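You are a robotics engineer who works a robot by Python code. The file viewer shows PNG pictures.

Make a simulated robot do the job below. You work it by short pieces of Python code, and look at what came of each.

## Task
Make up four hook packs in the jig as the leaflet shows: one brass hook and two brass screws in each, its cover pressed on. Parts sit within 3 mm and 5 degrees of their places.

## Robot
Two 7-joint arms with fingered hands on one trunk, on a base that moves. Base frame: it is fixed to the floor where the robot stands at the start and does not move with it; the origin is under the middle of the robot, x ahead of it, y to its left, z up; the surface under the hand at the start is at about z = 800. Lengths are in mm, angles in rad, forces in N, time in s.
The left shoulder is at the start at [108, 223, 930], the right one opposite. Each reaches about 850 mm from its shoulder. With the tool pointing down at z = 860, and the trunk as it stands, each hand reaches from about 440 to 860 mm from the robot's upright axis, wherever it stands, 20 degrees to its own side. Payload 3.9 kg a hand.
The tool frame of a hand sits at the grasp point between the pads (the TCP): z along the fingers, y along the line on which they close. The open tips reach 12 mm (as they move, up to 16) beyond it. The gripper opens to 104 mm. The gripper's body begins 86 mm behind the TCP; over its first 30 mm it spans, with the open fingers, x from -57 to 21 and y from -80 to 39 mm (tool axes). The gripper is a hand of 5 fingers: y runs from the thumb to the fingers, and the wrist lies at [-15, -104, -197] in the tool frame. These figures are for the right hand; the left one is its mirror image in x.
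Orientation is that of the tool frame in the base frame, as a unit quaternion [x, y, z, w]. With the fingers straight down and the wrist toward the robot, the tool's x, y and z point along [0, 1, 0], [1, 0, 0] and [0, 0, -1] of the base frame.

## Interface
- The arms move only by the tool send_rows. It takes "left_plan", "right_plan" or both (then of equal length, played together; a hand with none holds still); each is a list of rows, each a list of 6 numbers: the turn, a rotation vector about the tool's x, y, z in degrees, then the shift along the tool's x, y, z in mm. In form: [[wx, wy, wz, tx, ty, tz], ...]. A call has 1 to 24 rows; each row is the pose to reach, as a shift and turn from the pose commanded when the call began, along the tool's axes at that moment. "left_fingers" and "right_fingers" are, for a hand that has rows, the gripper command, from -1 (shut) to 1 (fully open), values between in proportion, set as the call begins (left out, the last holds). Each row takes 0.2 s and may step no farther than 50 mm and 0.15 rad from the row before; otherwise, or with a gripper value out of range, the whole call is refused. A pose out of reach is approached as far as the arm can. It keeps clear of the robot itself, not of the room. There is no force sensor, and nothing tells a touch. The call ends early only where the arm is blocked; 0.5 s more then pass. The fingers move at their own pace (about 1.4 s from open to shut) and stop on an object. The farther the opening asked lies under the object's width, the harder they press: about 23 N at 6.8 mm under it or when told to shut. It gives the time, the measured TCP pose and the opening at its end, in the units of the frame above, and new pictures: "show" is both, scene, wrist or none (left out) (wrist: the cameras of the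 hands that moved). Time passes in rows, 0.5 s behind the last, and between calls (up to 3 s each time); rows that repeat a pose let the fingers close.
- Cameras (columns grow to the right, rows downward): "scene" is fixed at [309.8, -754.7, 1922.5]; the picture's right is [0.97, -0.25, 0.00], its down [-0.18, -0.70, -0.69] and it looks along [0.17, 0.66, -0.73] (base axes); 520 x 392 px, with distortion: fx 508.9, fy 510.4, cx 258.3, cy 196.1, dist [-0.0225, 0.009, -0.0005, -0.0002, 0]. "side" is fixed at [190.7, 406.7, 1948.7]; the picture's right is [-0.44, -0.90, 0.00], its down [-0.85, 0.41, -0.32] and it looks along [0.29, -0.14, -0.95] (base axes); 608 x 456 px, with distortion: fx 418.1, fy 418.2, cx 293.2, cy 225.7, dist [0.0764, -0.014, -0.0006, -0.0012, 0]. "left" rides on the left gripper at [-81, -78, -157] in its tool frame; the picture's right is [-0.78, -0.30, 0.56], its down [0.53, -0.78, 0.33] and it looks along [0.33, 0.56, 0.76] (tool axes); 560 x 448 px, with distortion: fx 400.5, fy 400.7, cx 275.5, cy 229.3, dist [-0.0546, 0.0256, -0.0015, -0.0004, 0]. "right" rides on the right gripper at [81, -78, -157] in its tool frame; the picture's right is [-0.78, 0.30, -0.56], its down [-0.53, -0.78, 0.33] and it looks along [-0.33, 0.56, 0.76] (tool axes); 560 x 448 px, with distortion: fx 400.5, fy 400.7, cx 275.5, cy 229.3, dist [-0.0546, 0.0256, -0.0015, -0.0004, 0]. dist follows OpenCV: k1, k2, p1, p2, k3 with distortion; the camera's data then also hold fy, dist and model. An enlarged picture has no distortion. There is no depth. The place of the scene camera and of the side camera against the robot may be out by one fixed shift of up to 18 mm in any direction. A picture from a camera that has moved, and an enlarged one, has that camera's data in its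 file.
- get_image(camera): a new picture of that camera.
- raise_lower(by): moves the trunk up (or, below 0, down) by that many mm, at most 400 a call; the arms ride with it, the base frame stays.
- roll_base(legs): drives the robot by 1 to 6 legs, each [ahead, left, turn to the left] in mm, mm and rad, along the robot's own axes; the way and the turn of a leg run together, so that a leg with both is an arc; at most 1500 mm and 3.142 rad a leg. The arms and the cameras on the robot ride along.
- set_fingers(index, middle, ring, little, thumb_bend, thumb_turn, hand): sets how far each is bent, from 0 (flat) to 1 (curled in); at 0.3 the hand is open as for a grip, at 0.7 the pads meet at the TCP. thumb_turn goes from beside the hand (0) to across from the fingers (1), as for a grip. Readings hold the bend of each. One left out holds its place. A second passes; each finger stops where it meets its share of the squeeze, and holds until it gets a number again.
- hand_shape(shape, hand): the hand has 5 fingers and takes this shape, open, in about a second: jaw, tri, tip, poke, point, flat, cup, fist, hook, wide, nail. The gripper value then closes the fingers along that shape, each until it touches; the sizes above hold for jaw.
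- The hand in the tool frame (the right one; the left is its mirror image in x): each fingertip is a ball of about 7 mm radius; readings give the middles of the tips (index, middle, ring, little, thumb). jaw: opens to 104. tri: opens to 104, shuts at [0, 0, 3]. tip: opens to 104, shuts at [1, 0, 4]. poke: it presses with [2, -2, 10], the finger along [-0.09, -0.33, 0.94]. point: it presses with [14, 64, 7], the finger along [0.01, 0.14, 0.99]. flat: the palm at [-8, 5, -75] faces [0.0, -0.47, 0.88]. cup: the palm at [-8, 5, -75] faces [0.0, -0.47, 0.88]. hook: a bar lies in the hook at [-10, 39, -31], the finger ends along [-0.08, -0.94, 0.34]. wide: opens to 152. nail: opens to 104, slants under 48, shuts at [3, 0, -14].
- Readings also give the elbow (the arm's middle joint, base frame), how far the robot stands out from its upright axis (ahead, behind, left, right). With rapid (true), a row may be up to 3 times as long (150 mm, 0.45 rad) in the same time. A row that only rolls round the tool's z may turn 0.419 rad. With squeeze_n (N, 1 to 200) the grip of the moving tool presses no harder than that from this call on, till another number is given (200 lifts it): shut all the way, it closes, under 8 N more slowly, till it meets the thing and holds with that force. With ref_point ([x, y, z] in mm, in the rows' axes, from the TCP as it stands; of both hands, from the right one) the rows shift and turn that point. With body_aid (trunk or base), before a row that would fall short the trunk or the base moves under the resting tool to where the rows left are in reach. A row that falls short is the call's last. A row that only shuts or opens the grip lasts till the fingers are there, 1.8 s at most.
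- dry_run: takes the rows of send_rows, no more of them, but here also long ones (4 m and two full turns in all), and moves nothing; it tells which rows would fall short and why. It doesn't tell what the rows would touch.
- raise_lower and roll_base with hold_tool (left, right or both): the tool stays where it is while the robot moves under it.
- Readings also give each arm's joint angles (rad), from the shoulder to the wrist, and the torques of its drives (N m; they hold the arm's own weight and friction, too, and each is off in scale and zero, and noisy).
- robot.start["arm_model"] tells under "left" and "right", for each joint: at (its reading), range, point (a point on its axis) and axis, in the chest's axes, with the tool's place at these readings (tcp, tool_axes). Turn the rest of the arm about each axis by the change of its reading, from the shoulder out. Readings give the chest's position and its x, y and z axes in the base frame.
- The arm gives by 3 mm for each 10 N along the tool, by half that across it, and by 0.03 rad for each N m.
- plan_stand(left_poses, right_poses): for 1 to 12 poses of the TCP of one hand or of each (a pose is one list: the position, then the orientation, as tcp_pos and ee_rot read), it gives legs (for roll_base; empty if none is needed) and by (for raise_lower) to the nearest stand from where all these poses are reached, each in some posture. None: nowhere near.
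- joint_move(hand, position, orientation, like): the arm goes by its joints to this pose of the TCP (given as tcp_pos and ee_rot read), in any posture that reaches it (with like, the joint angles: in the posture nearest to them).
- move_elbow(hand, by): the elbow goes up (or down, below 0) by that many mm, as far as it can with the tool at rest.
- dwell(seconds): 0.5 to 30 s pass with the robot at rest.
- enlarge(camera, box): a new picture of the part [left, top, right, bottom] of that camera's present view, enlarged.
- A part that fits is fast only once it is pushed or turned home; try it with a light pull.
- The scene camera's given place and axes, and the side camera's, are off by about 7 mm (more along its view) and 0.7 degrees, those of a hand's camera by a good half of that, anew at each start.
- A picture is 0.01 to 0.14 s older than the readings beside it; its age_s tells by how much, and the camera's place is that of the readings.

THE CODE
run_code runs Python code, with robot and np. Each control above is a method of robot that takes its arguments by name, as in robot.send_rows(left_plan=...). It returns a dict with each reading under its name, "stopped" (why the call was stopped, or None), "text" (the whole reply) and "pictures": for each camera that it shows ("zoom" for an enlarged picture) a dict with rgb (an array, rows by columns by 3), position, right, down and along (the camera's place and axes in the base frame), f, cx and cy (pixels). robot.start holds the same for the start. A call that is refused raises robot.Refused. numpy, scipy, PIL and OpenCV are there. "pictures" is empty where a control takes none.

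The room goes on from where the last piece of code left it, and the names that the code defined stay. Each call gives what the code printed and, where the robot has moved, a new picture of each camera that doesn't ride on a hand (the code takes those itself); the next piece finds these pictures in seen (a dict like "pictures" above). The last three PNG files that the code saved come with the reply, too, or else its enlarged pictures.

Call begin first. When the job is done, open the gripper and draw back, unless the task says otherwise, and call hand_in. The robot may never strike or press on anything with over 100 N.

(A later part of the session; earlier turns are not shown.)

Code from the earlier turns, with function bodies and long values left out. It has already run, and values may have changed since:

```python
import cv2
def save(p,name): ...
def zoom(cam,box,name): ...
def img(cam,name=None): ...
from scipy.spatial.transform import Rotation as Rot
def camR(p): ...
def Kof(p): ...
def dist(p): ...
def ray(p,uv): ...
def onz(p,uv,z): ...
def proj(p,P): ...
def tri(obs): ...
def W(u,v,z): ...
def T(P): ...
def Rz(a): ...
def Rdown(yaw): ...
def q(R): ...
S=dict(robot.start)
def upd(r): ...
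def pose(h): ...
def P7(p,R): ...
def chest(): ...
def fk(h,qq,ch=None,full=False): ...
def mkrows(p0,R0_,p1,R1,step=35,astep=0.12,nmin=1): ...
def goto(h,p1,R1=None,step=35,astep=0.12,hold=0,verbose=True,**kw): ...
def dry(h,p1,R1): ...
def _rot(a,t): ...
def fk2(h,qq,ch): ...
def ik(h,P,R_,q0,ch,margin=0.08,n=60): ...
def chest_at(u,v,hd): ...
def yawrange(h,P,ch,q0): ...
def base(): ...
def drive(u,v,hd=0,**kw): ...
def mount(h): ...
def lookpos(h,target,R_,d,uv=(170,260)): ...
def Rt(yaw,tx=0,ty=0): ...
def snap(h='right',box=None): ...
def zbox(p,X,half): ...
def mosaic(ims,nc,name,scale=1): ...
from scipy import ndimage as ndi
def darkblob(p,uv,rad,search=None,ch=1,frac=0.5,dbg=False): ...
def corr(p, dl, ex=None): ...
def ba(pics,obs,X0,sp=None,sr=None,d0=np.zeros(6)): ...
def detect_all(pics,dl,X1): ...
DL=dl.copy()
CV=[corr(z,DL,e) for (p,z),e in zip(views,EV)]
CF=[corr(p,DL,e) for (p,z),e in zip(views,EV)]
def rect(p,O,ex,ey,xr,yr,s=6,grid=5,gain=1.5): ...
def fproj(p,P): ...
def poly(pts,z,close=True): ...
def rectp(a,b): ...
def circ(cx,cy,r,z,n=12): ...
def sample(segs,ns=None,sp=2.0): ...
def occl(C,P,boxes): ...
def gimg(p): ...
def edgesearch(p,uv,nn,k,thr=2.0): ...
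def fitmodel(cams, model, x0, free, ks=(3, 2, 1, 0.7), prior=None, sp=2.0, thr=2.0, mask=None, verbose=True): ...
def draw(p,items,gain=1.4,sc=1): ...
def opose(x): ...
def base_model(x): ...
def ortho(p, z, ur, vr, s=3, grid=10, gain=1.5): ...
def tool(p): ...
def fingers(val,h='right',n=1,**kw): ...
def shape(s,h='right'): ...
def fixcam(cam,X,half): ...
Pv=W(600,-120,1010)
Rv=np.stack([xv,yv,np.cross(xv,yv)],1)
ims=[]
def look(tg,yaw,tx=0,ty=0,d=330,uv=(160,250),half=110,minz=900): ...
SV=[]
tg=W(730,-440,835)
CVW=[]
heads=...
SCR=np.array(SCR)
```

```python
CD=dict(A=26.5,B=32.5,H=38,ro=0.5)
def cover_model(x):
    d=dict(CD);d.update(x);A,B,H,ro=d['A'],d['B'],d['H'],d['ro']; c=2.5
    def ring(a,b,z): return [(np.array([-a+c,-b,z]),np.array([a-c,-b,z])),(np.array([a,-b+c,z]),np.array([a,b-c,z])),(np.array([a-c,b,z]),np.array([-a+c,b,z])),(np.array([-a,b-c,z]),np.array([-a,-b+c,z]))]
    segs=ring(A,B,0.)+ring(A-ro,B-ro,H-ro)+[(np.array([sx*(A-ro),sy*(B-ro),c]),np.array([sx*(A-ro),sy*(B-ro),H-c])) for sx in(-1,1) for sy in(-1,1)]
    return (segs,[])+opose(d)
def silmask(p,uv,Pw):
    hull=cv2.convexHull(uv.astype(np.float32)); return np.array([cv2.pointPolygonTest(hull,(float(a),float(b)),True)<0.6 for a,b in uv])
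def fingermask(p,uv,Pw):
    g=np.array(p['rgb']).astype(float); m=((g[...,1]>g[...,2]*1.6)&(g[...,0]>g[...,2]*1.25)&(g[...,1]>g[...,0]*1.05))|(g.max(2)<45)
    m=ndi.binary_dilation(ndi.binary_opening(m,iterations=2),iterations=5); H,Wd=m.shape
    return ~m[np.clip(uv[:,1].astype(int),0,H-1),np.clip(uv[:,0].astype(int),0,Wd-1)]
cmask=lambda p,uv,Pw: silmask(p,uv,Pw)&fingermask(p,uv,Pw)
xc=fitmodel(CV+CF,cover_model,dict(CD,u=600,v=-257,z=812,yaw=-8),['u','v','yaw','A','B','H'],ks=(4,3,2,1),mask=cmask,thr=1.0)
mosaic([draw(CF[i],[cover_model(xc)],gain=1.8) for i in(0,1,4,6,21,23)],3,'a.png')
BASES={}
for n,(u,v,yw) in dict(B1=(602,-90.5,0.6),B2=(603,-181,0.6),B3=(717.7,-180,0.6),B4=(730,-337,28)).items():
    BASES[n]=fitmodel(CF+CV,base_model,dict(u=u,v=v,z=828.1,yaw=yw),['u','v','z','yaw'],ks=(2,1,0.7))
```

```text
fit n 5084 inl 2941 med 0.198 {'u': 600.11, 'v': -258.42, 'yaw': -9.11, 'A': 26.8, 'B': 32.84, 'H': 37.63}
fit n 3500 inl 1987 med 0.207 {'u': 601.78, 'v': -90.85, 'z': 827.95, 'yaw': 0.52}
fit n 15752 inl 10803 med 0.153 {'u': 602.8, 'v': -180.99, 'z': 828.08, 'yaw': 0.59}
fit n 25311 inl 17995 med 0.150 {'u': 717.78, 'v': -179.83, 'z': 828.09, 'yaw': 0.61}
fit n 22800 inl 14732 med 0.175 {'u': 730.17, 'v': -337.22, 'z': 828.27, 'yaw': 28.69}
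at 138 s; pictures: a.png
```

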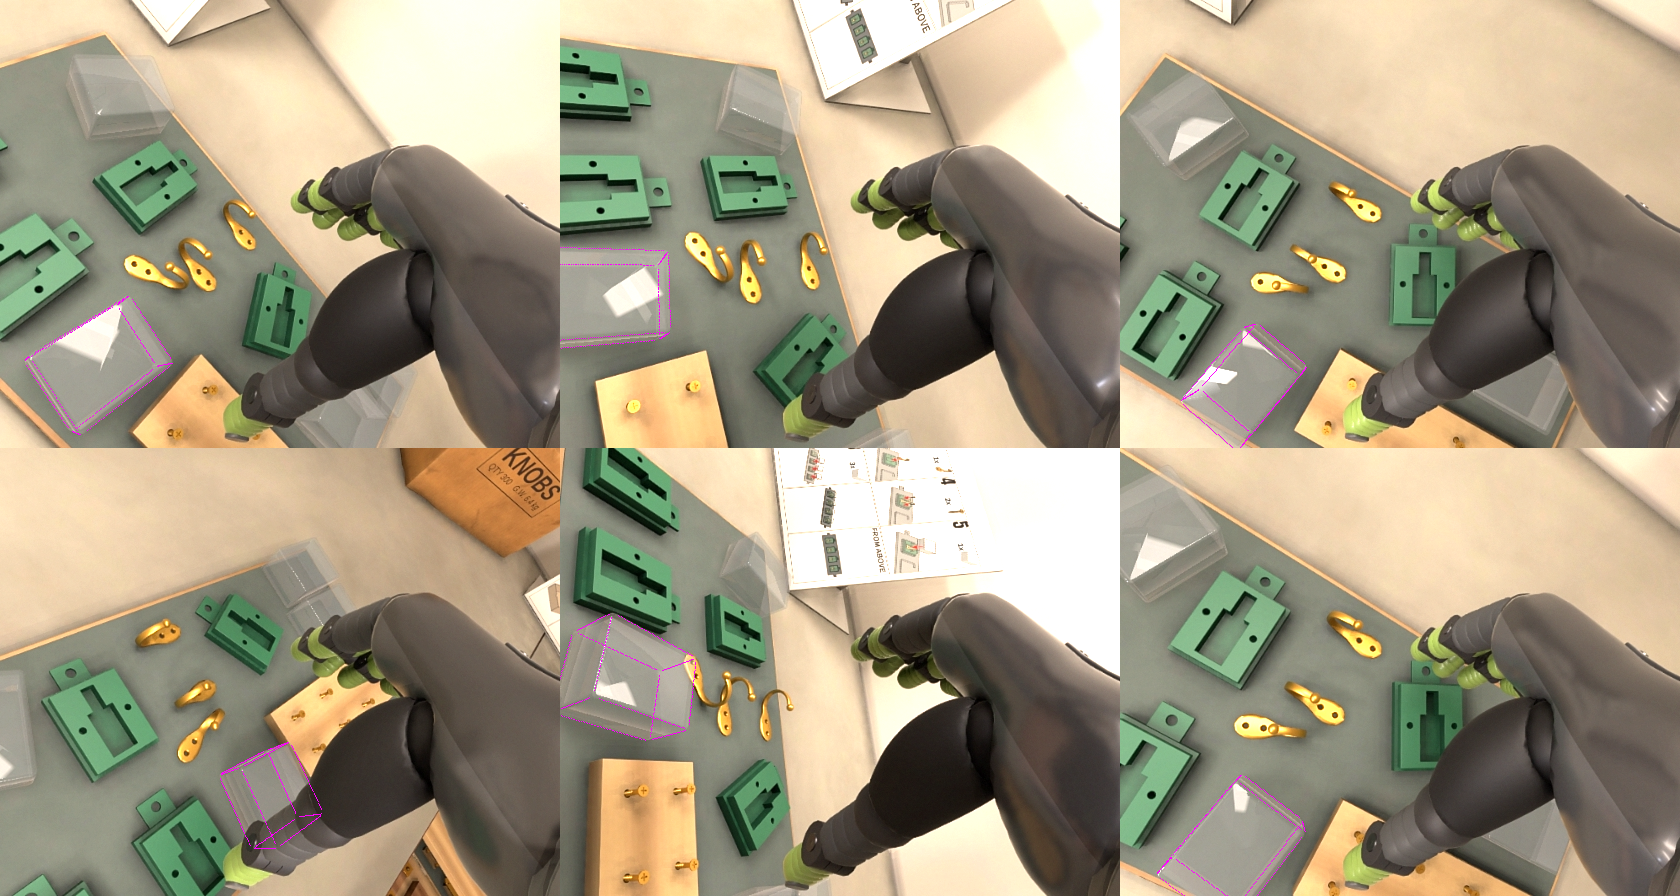

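```python
CD.update(A=26.85,B=32.85,H=37.7)
COVERS={'C1':xc}
COVERS['C2']=fitmodel(CF+CV,cover_model,dict(u=750,v=-108,z=812,yaw=-25),['u','v','yaw'],ks=(6,4,3,2,1),mask=cmask,thr=1.0)
COVERS['C3']=fitmodel([z for p,z in CVW],cover_model,dict(u=704,v=-437,z=812,yaw=90),['u','v','yaw'],ks=(3,2,1),mask=cmask,thr=1.0)
COVERS['C4']=fitmodel([z for p,z in CVW],cover_model,dict(u=762,v=-443,z=812,yaw=90),['u','v','yaw'],ks=(3,2,1),mask=cmask,thr=1.0)
mosaic([draw(CF[i],[cover_model(COVERS['C2'])],gain=1.5) for i in(0,1,4)]+[draw(CVW[i][1],[cover_model(COVERS[k]) for k in('C3','C4')]) for i in(0,1,2)],3,'b.png')
r=goto('right',W(600,-250,980),Rdown(0))
drive(50,400)
JV=[]
for tg,a in[(W(530,470,810),(0,20,20,400)),(W(530,470,810),(70,0,0,350)),(W(530,470,810),(-20,0,0,350)),(W(530,300,810),(-30,0,0,350)),(W(530,300,810),(0,20,20,400)),(W(530,300,810),(60,0,0,350))]:
    o=look(tg,*a,half=140,uv=(150,225))
    if o: JV.append(o)
mosaic([draw(z,[]) for p,z in JV],3,'a.png')
```

```text
fit n 4016 inl 1738 med 0.298 {'u': 744.54, 'v': -109.53, 'yaw': -21.88}
fit n 703 inl 308 med 0.283 {'u': 704.74, 'v': -436.07, 'yaw': 90.35}
fit n 623 inl 357 med 0.191 {'u': 763.28, 'v': -442.78, 'yaw': 91.18}
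right at [ 599.719 -250.903  978.   ] err [-0.281 -0.903 -2.   ] rot err [-0.067 -0.093 -0.021] w 21.1
base [ 50.904 397.106  -0.41 ]
at 153 s; pictures: scene, side, b.png, a.png
```

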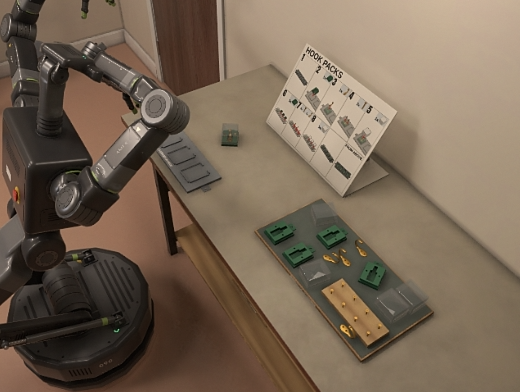

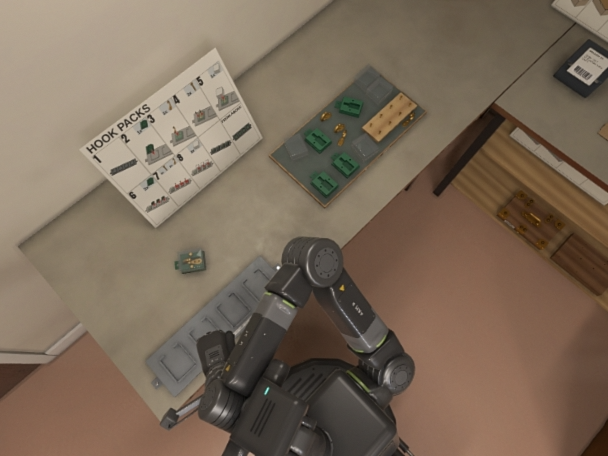

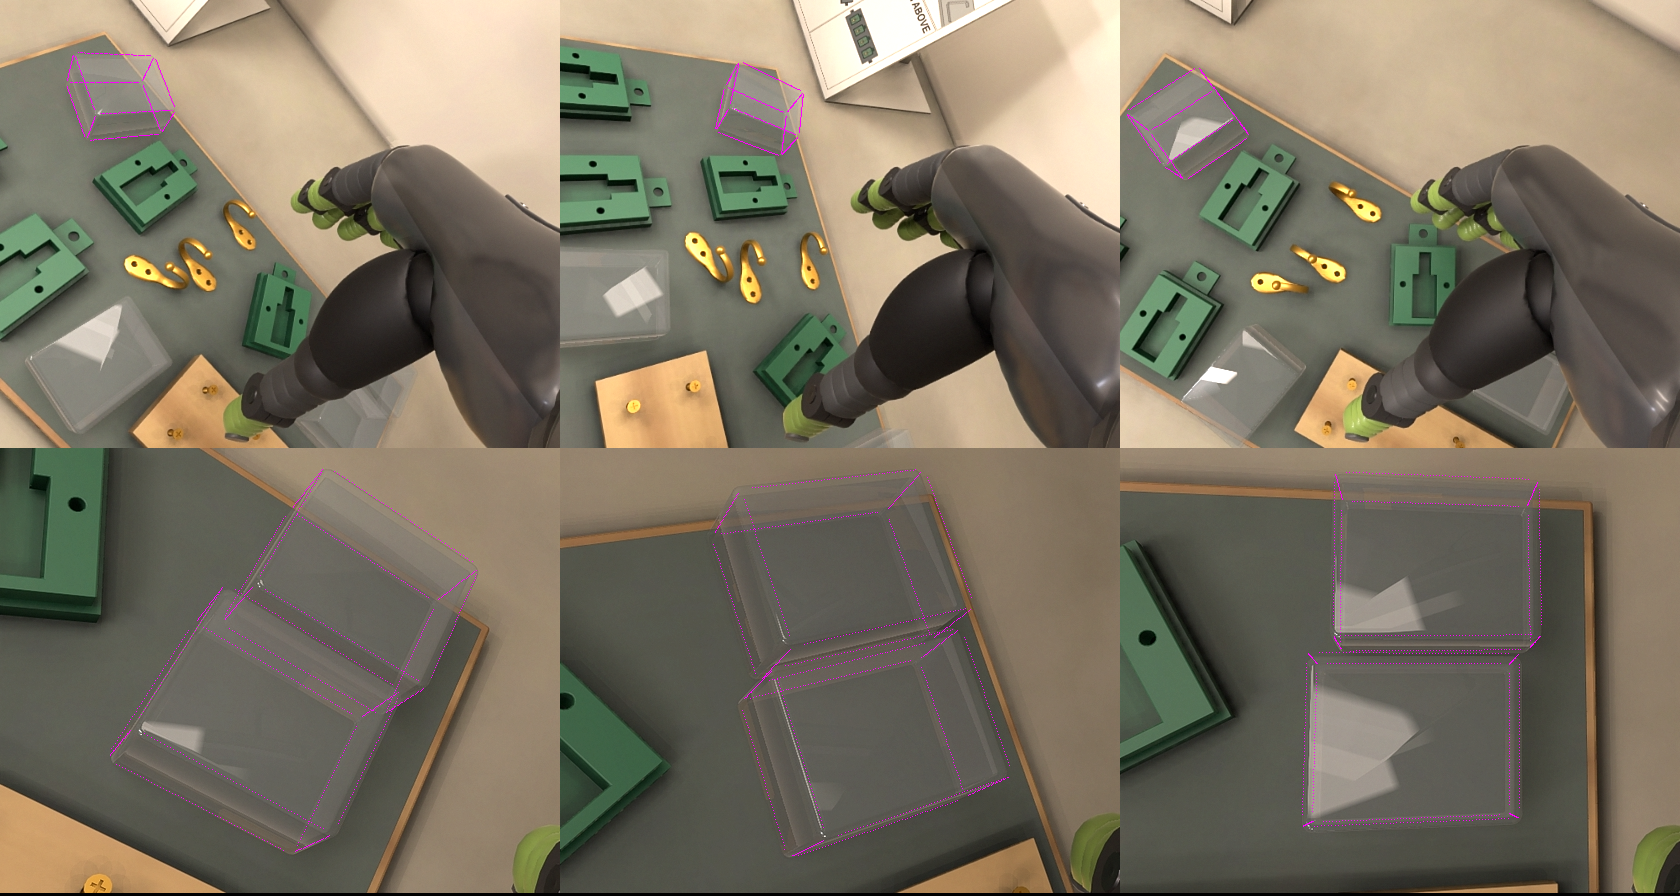

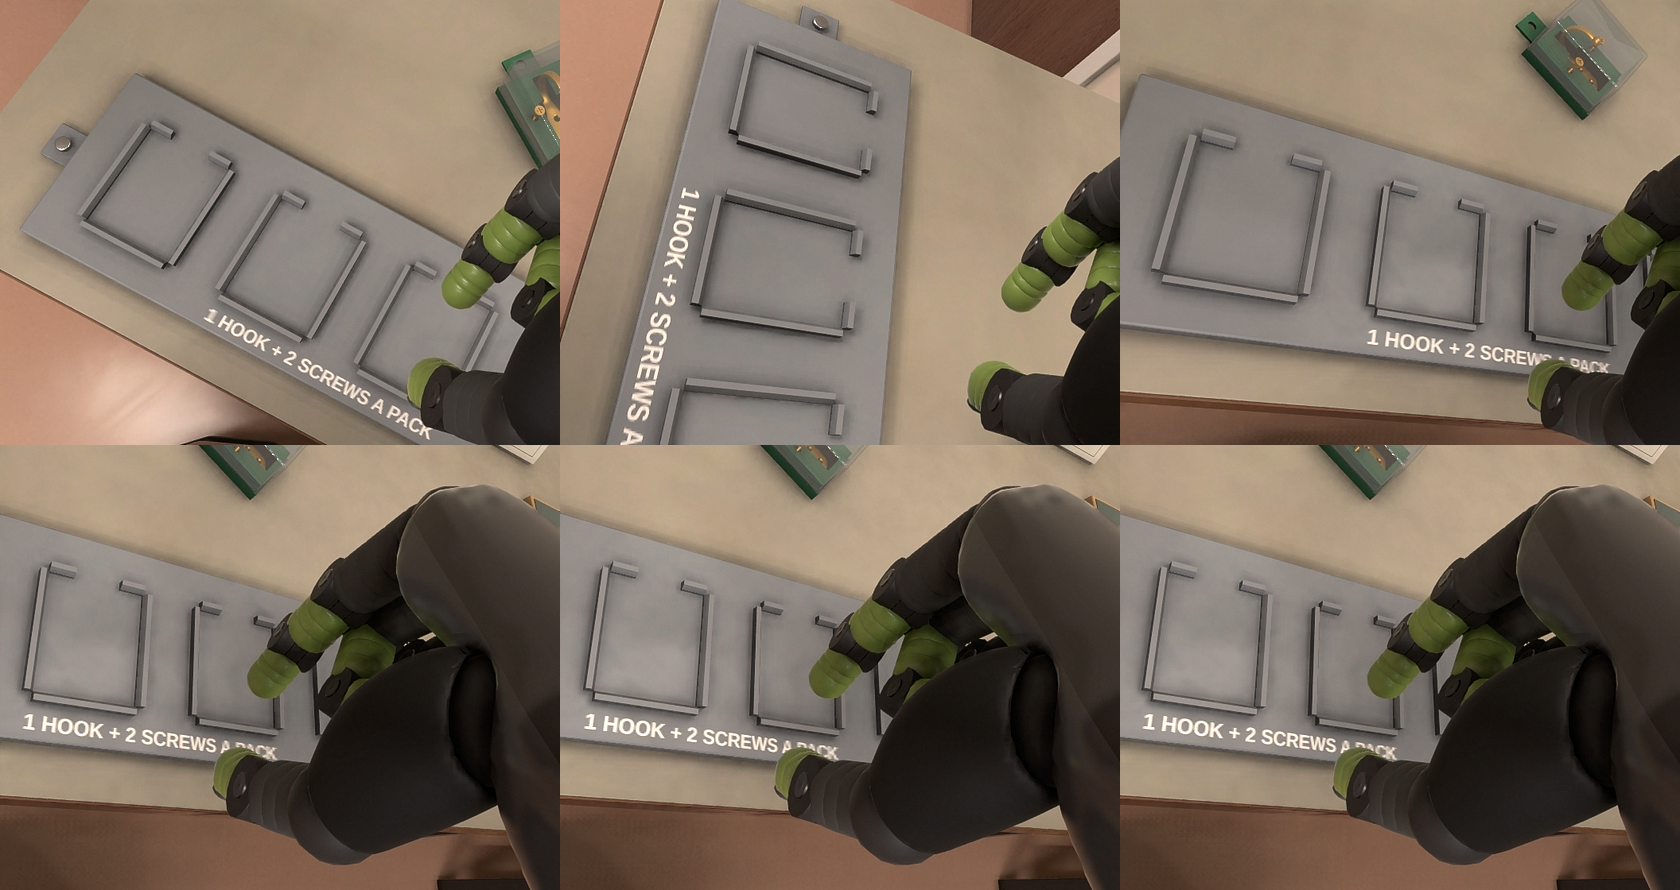

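```python
print(S['text']); print(T(pose('right')[0]))
print(dry('right',W(600,330,980),Rdown(0)))
```

```text
t: 152.7
left_tcp_pos: [198.9, 947.1, 1098.6]
left_ee_rot: [0.449, 0.894, 0.003, 0.001]
left_gripper_width: 103.7
left_shape: jaw
left_bend: [0.3, 0.3, 0.3, 0.3, 0.3, 0.97]
left_fingertips: [[-5.8, 58.7, 2.7], [9.8, 59.3, 3.6], [28.4, 60.4, -0.3], [42.8, 57.4, -19.7], [0.0, -59.2, 0.9]]
left_joint angles: [2.946, 1.22, -1.602, 1.634, 1.545, -1.998, 0.632]
left_joint torques: [6.27, -13.43, 6.03, -1.79, -0.53, 0.48, 0.04]
left_elbow: [-75.0, 943.3, 1057.3]
right_tcp_pos: [282.6, 546.2, 964.5]
right_ee_rot: [0.724, 0.69, -0.003, 0.002]
right_gripper_width: 21.1
right_shape: tip
right_bend: [0.62, 0.93, 0.95, 0.96, 0.62, 1.0]
right_fingertips: [[-0.5, 17.1, 4.2], [-8.7, -3.5, -47.9], [-25.2, -6.8, -55.7], [-36.2, -7.2, -61.1], [0.1, -18.1, 2.7]]
right_joint angles: [2.539, 0.089, -1.344, 1.901, 1.728, -1.986, 2.129]
right_joint torques: [11.3, 3.9, 3.84, -4.12, -0.54, -0.08, -0.08]
right_elbow: [343.3, 280.8, 1141.2]
right hand out of reach, approached as far as the arm can: row 1 (row 1: the arm would meet the robot's body; short by 20.0 mm and 0.122 rad)
right joints allow a turn about the tool's z of: [1.222, 0.0]
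trunk travel left (down, up): [-85.0, 307.0]
robot x, y, heading: [-74.4, 393.4, 0.307]
stands out: [498.0, 450.0, 589.0, 296.0]
chest position: [-12.1, 416.9, 953.9]
chest axes: [[0.9008, 0.2868, -0.3261], [-0.3042, 0.9526, -0.0022], [0.31, 0.1012, 0.9453]]
[437.554 432.139 964.5  ]
every row is in reach
right fingertips at the last pose, as now bent (base frame): [[484.0, 504.0, 975.0], [468.0, 489.0, 1026.0], [469.0, 472.0, 1035.0], [472.0, 461.0, 1041.0], [451.0, 493.0, 976.0]]
at 153 s; pictures: scene, side
```

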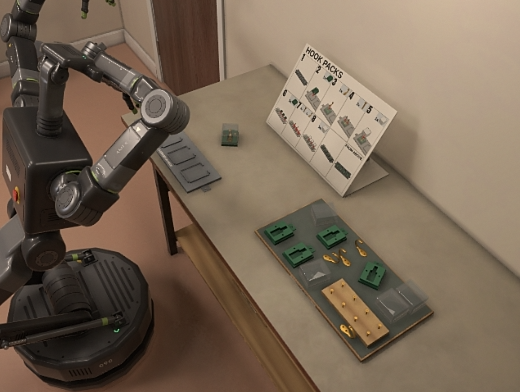

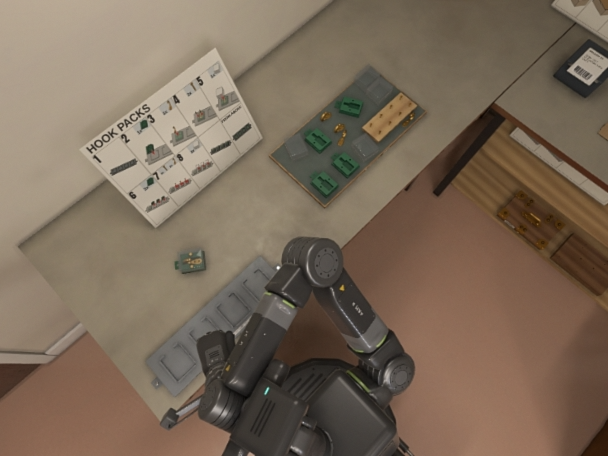

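```python
class Short(Exception): pass
def send(rows,h='right',**kw):
    r=upd(robot.send_rows(**{h+'_plan':rows},**kw))
    if r.get('stopped') or 'out of reach' in r['text']:
        raise Short(str(r.get('stopped'))+' | '+' '.join(l for l in r['text'].split('\n') if 'reach' in l or 'block' in l))
    return r
def goto(h,p1,R1=None,step=35,astep=0.12,hold=0,verbose=True,**kw):
    p1=np.array(p1,float)
    for it in range(6):
        p0,R0_=pose(h)
        if R1 is None: R1=R0_
        rows=mkrows(p0,R0_,p1,R1,step,astep)
        last=len(rows)<=24-hold
        rows=rows+[rows[-1]]*hold if last else rows[:20]
        r=send(rows,h,**kw)
        if last: break
    p0,R0_=pose(h)
    if verbose: print(h,'at',T(p0),'err',T(p0-p1),'rot err',np.degrees(Rot.from_matrix(R0_@R1.T).as_rotvec()),'w',S[h+'_gripper_width'])
    return r
def ok(P,R_): return dry('right',P,R_).startswith('every row')
def look(tg,yaw,tx=0,ty=0,d=330,uv=(160,250),half=110,minz=900):
    R_=Rt(yaw,tx,ty);P=lookpos('right',tg,R_,d,uv)
    if P[2]<minz or not ok(P,R_): print('skip',yaw,tx,ty,d,T(P));return None
    r=goto('right',P,R_,hold=2,verbose=False)
    p=snap(); z=snap(box=zbox(p,tg,half)); return corr(p,DL),corr(z,DL)
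goto('right',W(600,330,980),Rdown(0))
drive(-50,430)
JV=JV[:4]
for tg,a in[(W(530,300,810),(-25,0,0,380)),(W(530,300,810),(0,20,20,400)),(W(530,300,810),(60,0,0,350)),(W(530,390,810),(40,10,0,400)),(W(530,500,810),(30,0,0,330)),(W(530,500,810),(90,0,0,330))]:
    o=look(tg,*a,half=140,uv=(150,225))
    if o: JV.append(o)
mosaic([draw(z,[]) for p,z in JV[4:]],3,'a.png')
X,e=tri([(JV[0][1],(136,73)),(JV[1][1],(351,71)),(JV[2][1],(20,74))]);print(T(X),e)
X,e=tri([(JV[0][1],(153,121)),(JV[1][1],(319,91)),(JV[2][1],(83,128))]);print(T(X),e)
mosaic([ortho(JV[i][1],813,(460,600),(330,600),5.5,5,1.5) for i in(0,7)],1,'b.png')
```

```text
right at [600.126 328.635 979.4  ] err [ 0.126 -1.365 -0.6  ] rot err [ 0.253 -0.042 -0.341] w 21.1
base [-47.483 431.176  -0.296]
[574.835 590.498 808.74 ] [0.823 1.205 0.557]
[551.339 559.272 816.855] [1.315 1.616 0.597]
at 168 s; pictures: scene, side, a.png, b.png
```

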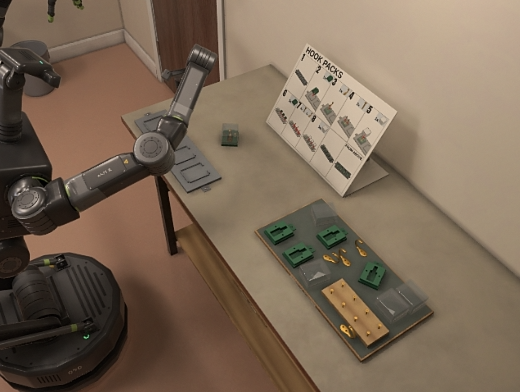

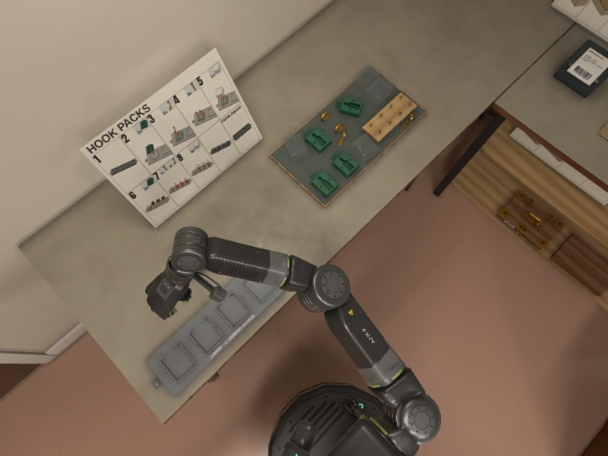

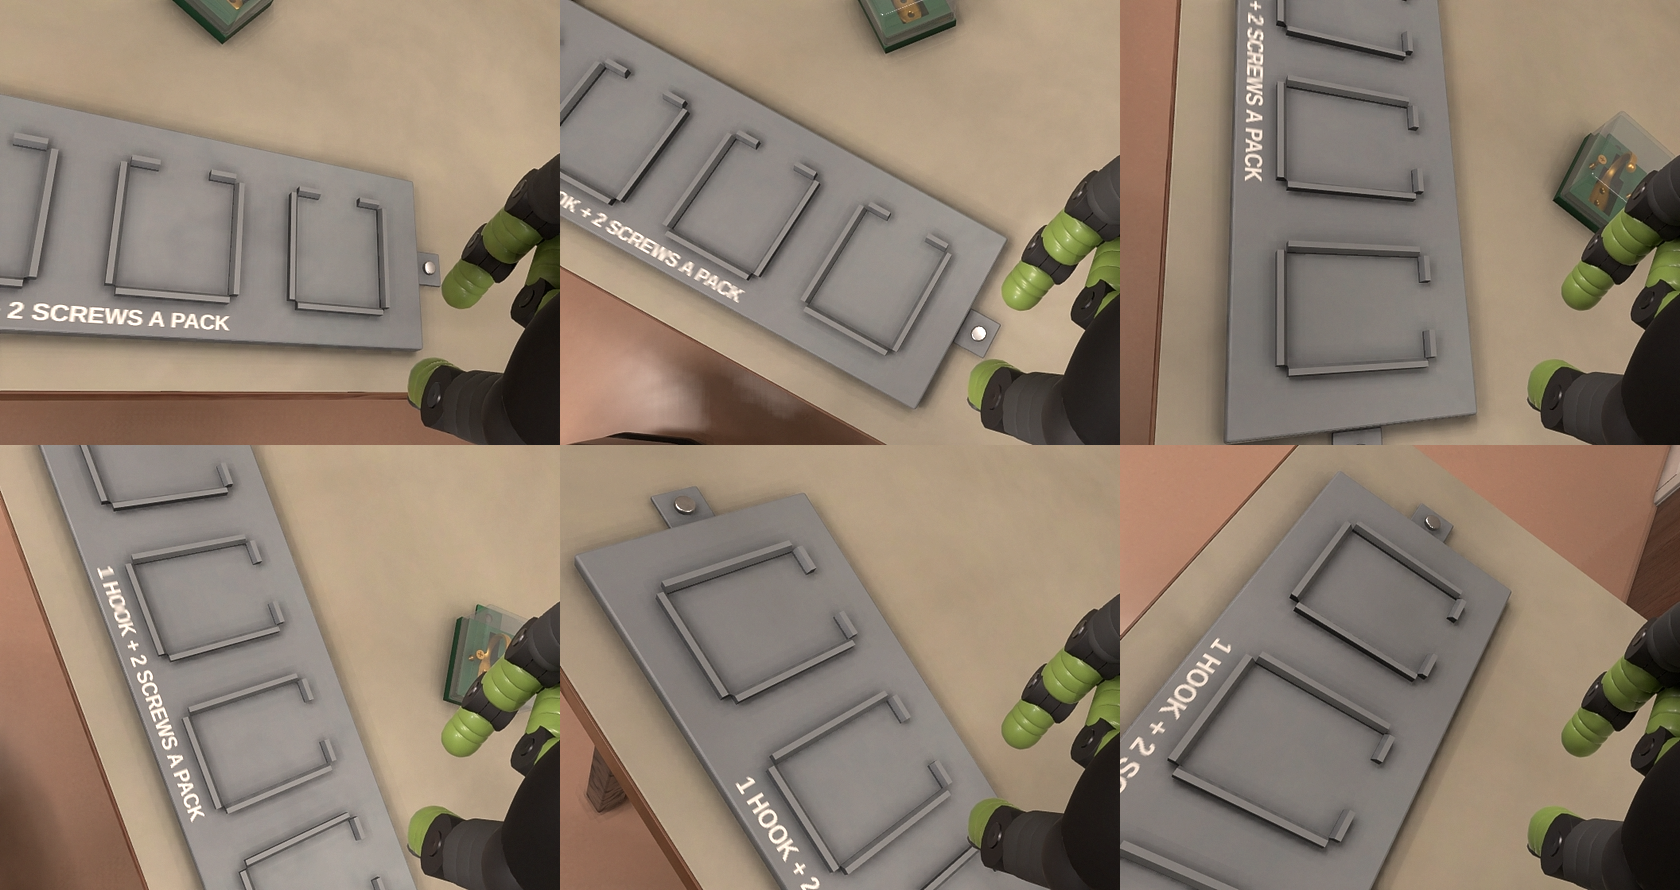

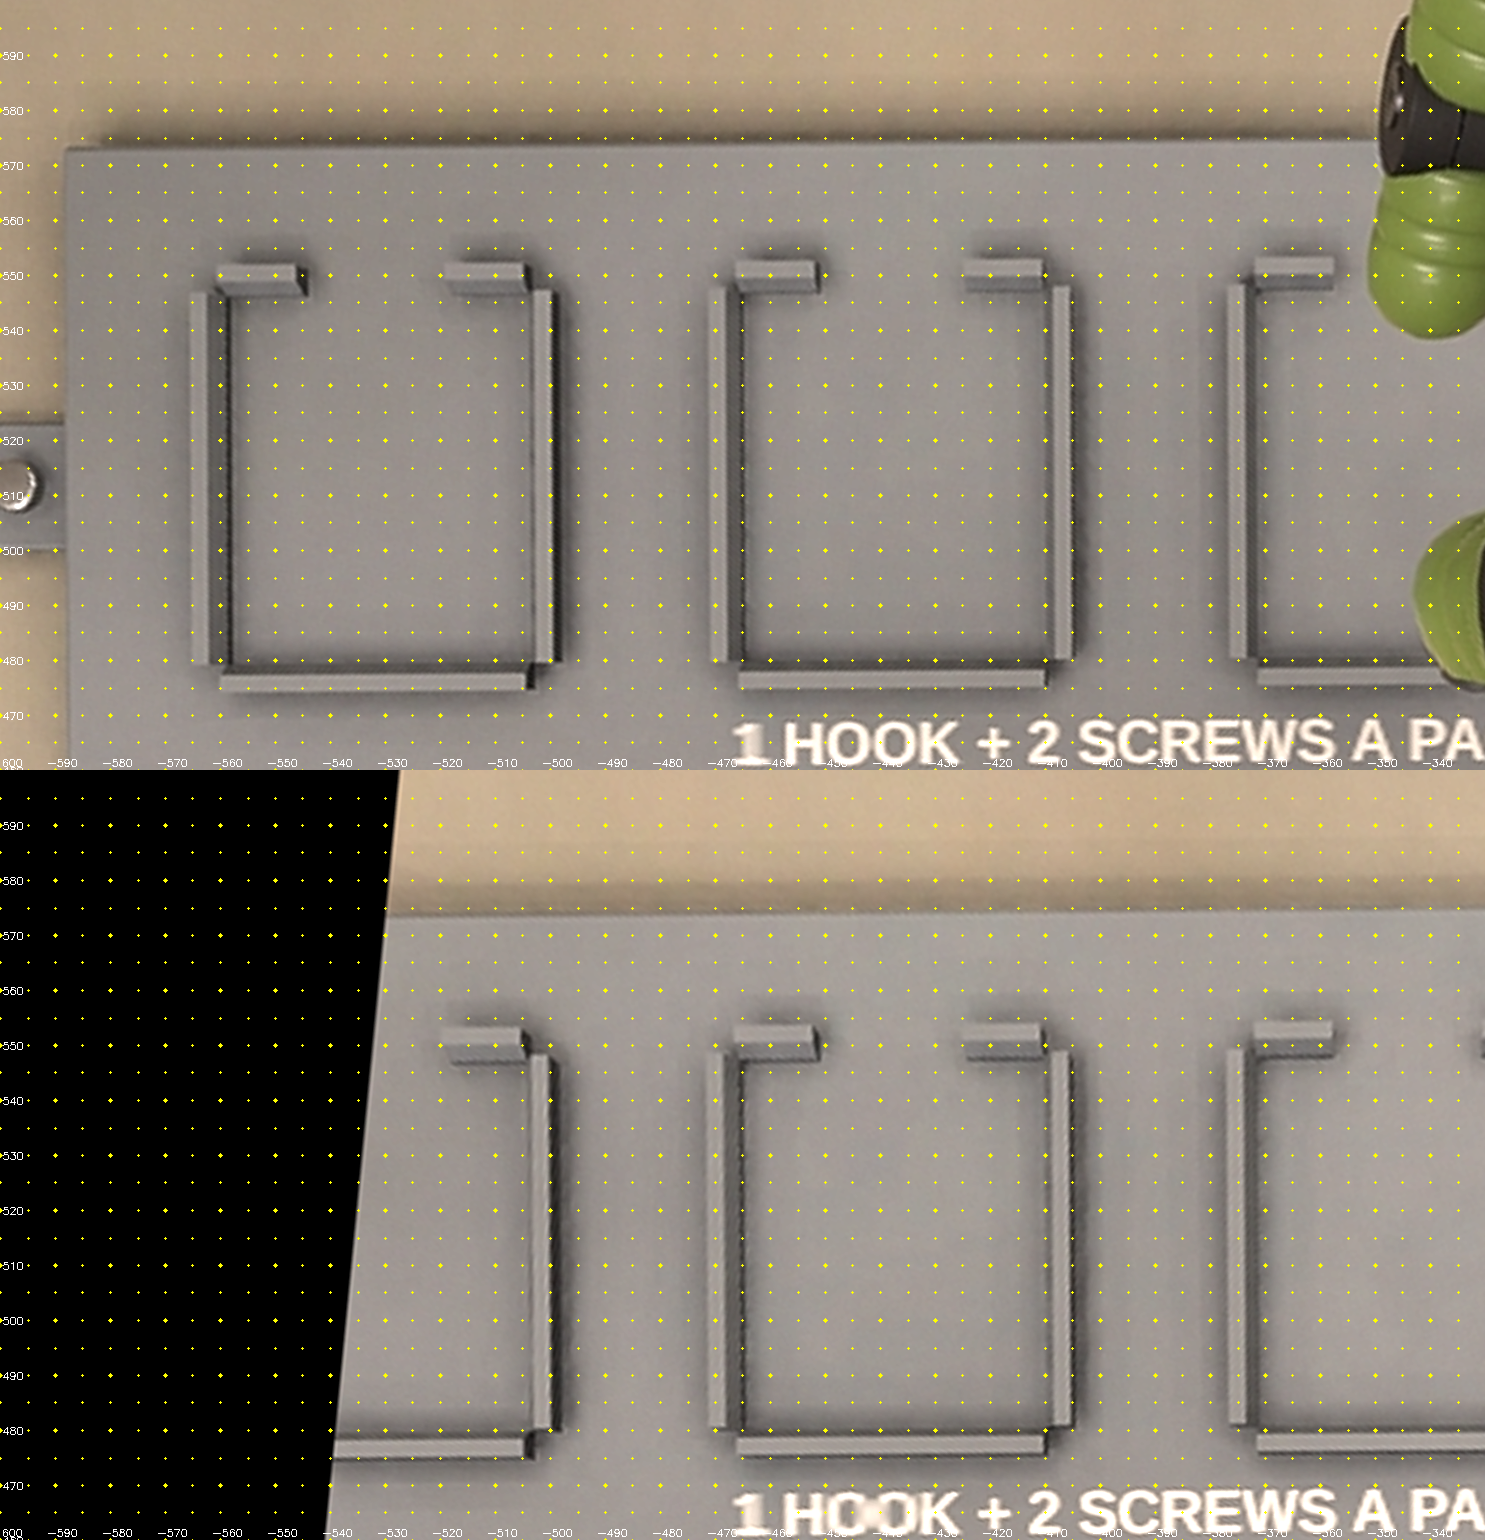

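```python
JD=dict(pitch=94,xi=29.7,xo=32.7,yi=35.7,yo=38.7,lx=28,ly=34,gx=14,hw=6,px=197,py0=-62,py1=60,xb=28,yb=34)
def jig_model(x):
    d=dict(JD);d.update(x); segs=[];boxes=[]; hw=d['hw']
    for k in d.get('pockets',range(4)):
        c=(k-1.5)*d['pitch']
        R4=[(d['xi'],d['xo'],-d['ly'],d['ly']),(-d['xo'],-d['xi'],-d['ly'],d['ly']),(-d['lx'],d['lx'],-d['yo'],-d['yi']),(d['gx'],d['lx'],d['yi'],d['yo']),(-d['lx'],-d['gx'],d['yi'],d['yo'])]
        for x0,x1,y0,y1 in R4:
            segs+=poly([(c+x0,y0),(c+x1,y0),(c+x1,y1),(c+x0,y1)],hw); boxes.append(((c+x0,y0,0),(c+x1,y1,hw)))
        if d.get('bottom'):
            for a,b in[((d['xb'],-d['ly']),(d['xb'],d['ly'])),((-d['xb'],-d['ly']),(-d['xb'],d['ly'])),((d['gx'],d['yb']),(d['lx'],d['yb'])),((-d['gx'],d['yb']),(-d['lx'],d['yb']))]:
                segs.append((np.array([c+a[0],a[1],0]),np.array([c+b[0],b[1],0])))
    segs+=poly([(-d['px'],d['py0']),(d['px'],d['py0']),(d['px'],d['py1']),(-d['px'],d['py1'])],0)
    return (segs,boxes+d.get('extra',[]))+opose(d)
def shifted(p,s): 
    gimg(p); p2=dict(p);p2['position']=np.array(p['position'])+s;return p2
def reg(ps,model,x,ks=(1.5,0.8,0.5),mask=fingermask,free=('u','v','z'),verbose=False,thr=2.0):
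    # shift to add to the reported camera place so that the known model fits
    if isinstance(ps,dict): ps=[ps]
    x2=fitmodel(ps,model,x,list(free),ks=ks,mask=mask,verbose=verbose,prior=dict(u=1,v=1,z=1),thr=thr)
    return W(x['u']-x2['u'],x['v']-x2['v'],x['z']-x2['z'])
JZ=[z for p,z in JV]
xj=dict(JD,u=514.3,v=391,z=808,yaw=0.5)
xj=fitmodel(JZ,jig_model,xj,['u','v','z','yaw','pitch','hw','px','py0','py1'],ks=(2,1.2),mask=fingermask)
for it in range(3):
    sh=np.array([reg(z,jig_model,xj) for z in JZ]); sh-=sh.mean(0)
    JR=[shifted(z,s) for z,s in zip(JZ,sh)]
    xj['bottom']=it>0
    xj=fitmodel(JR,jig_model,xj,['u','v','z','yaw']+[k for k in JD if it>0 or k not in('xb','yb')],ks=(1,0.6),mask=fingermask)
print(T(sh))
mosaic([draw(JR[i],[jig_model(xj)]) for i in(0,1,4,6,8,9)],3,'a.png')
```

```text
fit n 7657 inl 3047 med 0.331 {'u': 514.47, 'v': 390.7, 'z': 808.42, 'yaw': 0.35, 'pitch': 93.96, 'hw': 6.73, 'px': 199.73, 'py0': -62.08, 'py1': 61.8}
fit n 7566 inl 6970 med 0.051 {'u': 514.65, 'v': 390.81, 'z': 808.92, 'yaw': 0.37, 'pitch': 93.98, 'xi': 29.67, 'xo': 32.71, 'yi': 35.67, 'yo': 38.72, 'lx': 27.7, 'ly': 33.73, 'gx': 13.54, 'hw': 6.33, 'px': 199.56, 'py0': -62.42, 'py1': 61.47}
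fit n 9169 inl 7912 med 0.065 {'u': 514.66, 'v': 390.8, 'z': 809.49, 'yaw': 0.37, 'pitch': 93.98, 'xi': 29.67, 'xo': 32.71, 'yi': 35.66, 'yo': 38.71, 'lx': 27.7, 'ly': 33.73, 'gx': 13.55, 'hw': 5.78, 'px': 199.47, 'py0': -62.5, 'py1': 61.23, 'xb': 27.88, 'yb': 33.86}
fit n 9173 inl 7970 med 0.066 {'u': 514.66, 'v': 390.78, 'z': 809.56, 'yaw': 0.38, 'pitch': 93.99, 'xi': 29.67, 'xo': 32.71, 'yi': 35.66, 'yo': 38.71, 'lx': 27.69, 'ly': 33.73, 'gx': 13.54, 'hw': 5.75, 'px': 199.45, 'py0': -62.5, 'py1': 61.22, 'xb': 27.86, 'yb': 33.86}
[[ 0.575 -0.114  0.751]
 [-1.006 -1.303  0.522]
 [ 0.831  0.168 -0.66 ]
 [ 0.386  0.595 -0.944]
 [ 0.753  0.719 -0.603]
 [-0.536 -0.267  1.678]
 [ 0.214 -0.022  0.501]
 [ 0.17  -0.079 -0.058]
 [-0.759 -0.215 -0.761]
 [-0.628  0.518 -0.426]]
at 168 s; pictures: a.png
```

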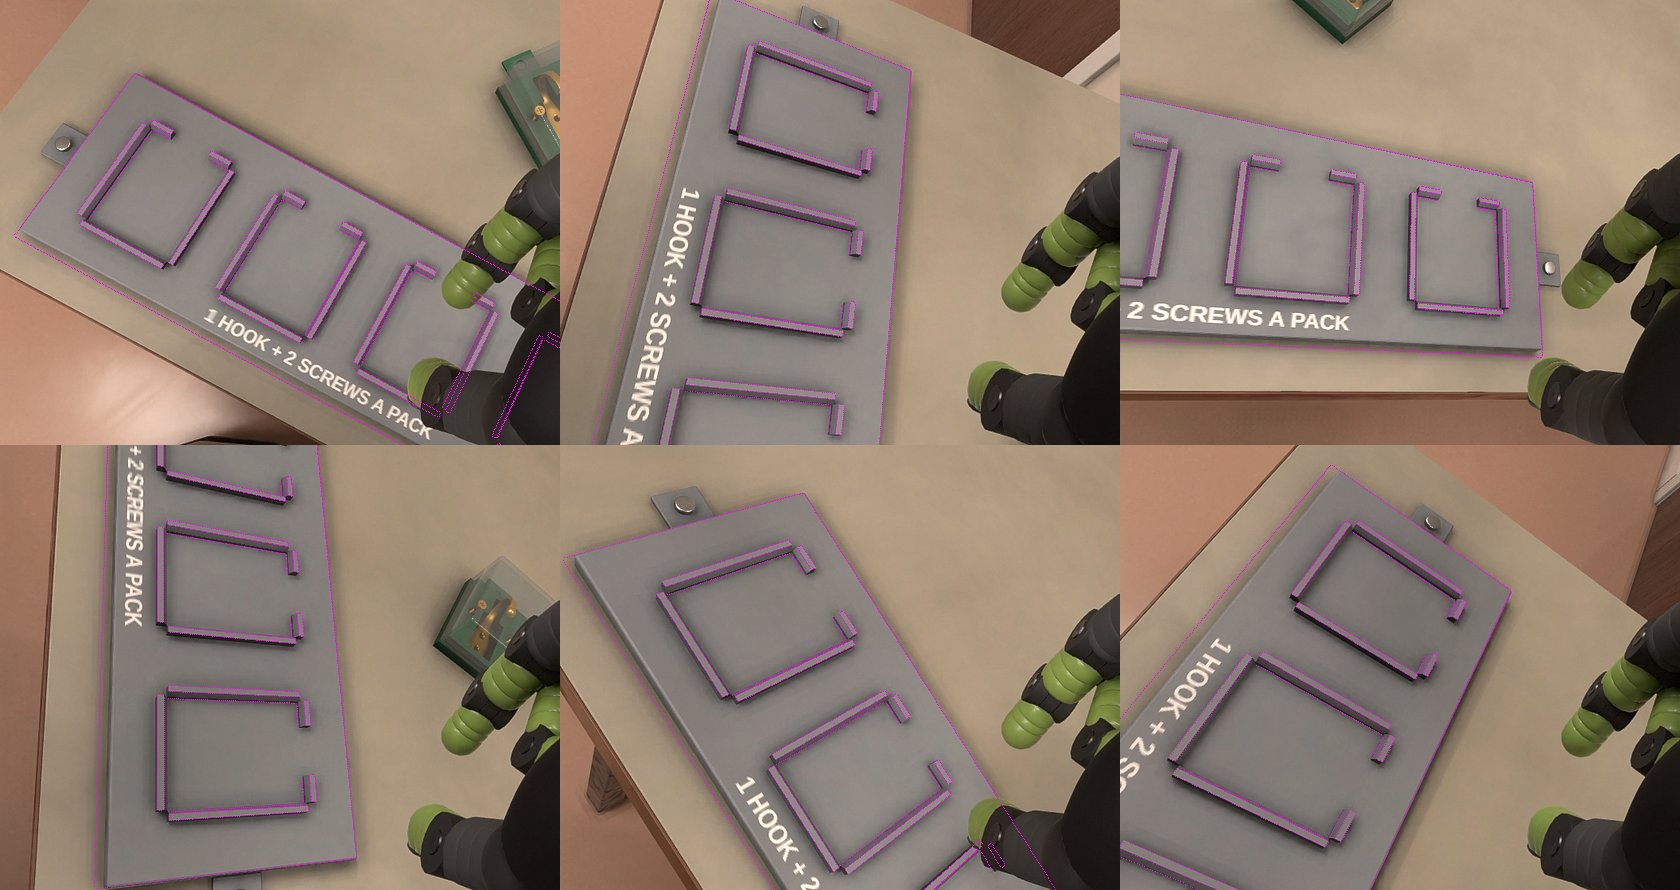

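```python
xj['py0']=-58
xj=fitmodel(JR,jig_model,xj,['u','v','z','yaw','hw','px','py0','py1','xb','yb'],ks=(2,1,0.6),mask=fingermask)
SM=[]
tg=W(692,350,820)
for a in[(0,10,10,300),(45,0,0,290),(-40,0,0,290),(-20,-20,0,330)]:
    o=look(tg,*a,half=75)
    if o: SM.append(o)
p=snap();save(p,'b.png')
mosaic([draw(z,[]) for p,z in SM],2,'a.png')
z=zoom('side',[224,133,252,154],'c.png')
```

```text
fit n 9537 inl 8430 med 0.060 {'u': 514.66, 'v': 390.78, 'z': 809.39, 'yaw': 0.38, 'hw': 5.91, 'px': 199.47, 'py0': -57.67, 'py1': 61.28, 'xb': 27.95, 'yb': 33.93}
at 178 s; pictures: scene, side, b.png, a.png, c.png
```

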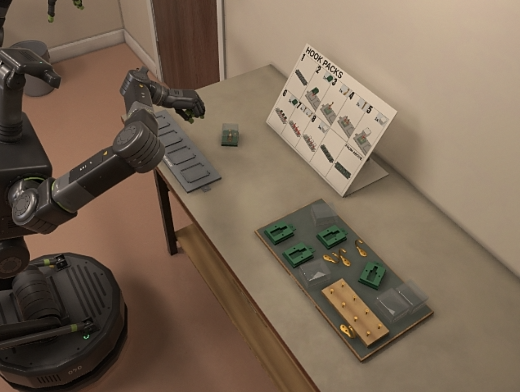

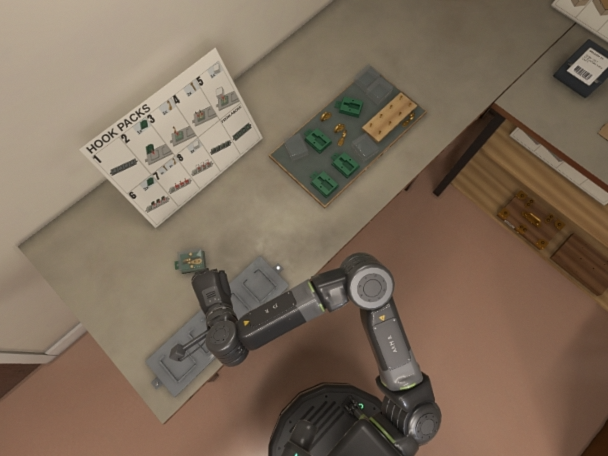

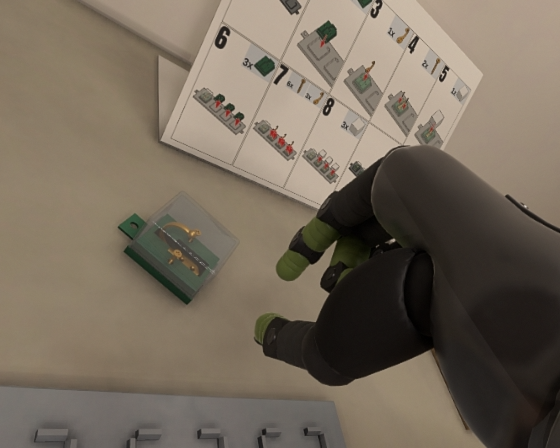

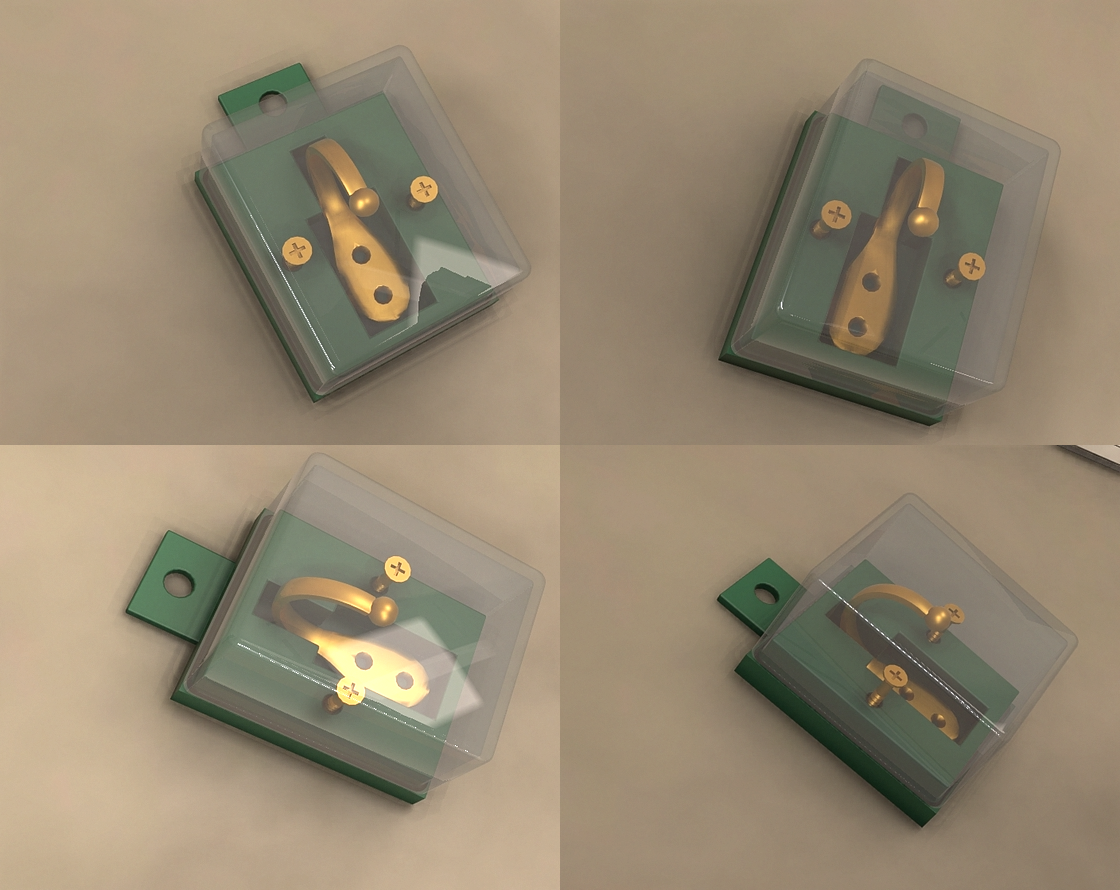

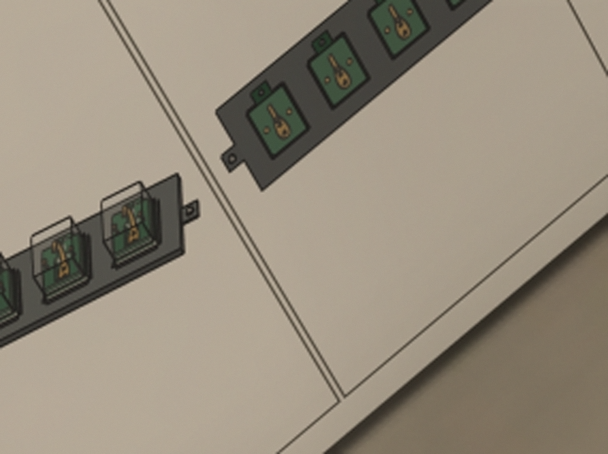

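```python
SZ=[z for p,z in SM]
pts=dict(sL=[(297,251),(276,214),(351,246),(335,231)],sR=[(424,189),(412,267),(397,124),(394,168)],ball=[(364,201),(364,221),(383,166),(378,173)],h1=[(361,255),(311,282),(363,216),None],h2=[(383,295),(297,326),(404,235),(378,275)],tab=[(273,103),(355,126),(179,139),(206,149)])
SP={}
for k,v in pts.items():
    X,e=tri([(SZ[i],uv) for i,uv in enumerate(v) if uv]);SP[k]=X;print(k,T(X),e.round(1))
c=T((SP['sL']+SP['sR'])/2);d=T(SP['tab'])-c
xs=fitmodel(SZ,base_model,dict(u=c[0],v=c[1],z=816,yaw=np.degrees(np.arctan2(d[1],d[0]))),['u','v','z','yaw'],ks=(2,1,0.7))
R_,t=opose(xs)
for k in SP: print(k,R_.T@(SP[k]-t))
xsc=fitmodel(SZ,cover_model,dict(xs,z=xs['z']-8),['u','v','z','yaw'],ks=(2,1,0.7),mask=cmask,thr=1)
mosaic([draw(z,[base_model(xs),cover_model(xsc)]) for z in SZ],2,'a.png')
```

```text
sL [678.756 348.638 829.358] [0.3 0.7 0.9 0.8]
sR [707.762 328.908 829.227] [0.4 0.8 0.8 0.7]
ball [694.479 340.522 839.105] [0.3 0.7 0.8 0.6]
h1 [690.095 334.281 809.825] [0.3 0.6 0.9]
h2 [683.529 324.673 810.098] [0.4 0.8 0.9 0.7]
tab [717.517 374.188 803.876] [0.2 0.6 0.6 0.7]
fit n 1420 inl 802 med 0.211 {'u': 693.02, 'v': 338.79, 'z': 817.27, 'yaw': 55.78}
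sL [-17.33    0.124  12.086]
sR [17.75   0.118 11.955]
ball [ 0.236  2.253 21.832]
h1 [ 0.119 -5.372 -7.448]
h2 [  0.092 -17.01   -7.174]
tab [  0.356  43.047 -13.396]
fit n 447 inl 319 med 0.127 {'u': 693.03, 'v': 339.0, 'z': 809.2, 'yaw': 55.63}
at 178 s; pictures: a.png
```

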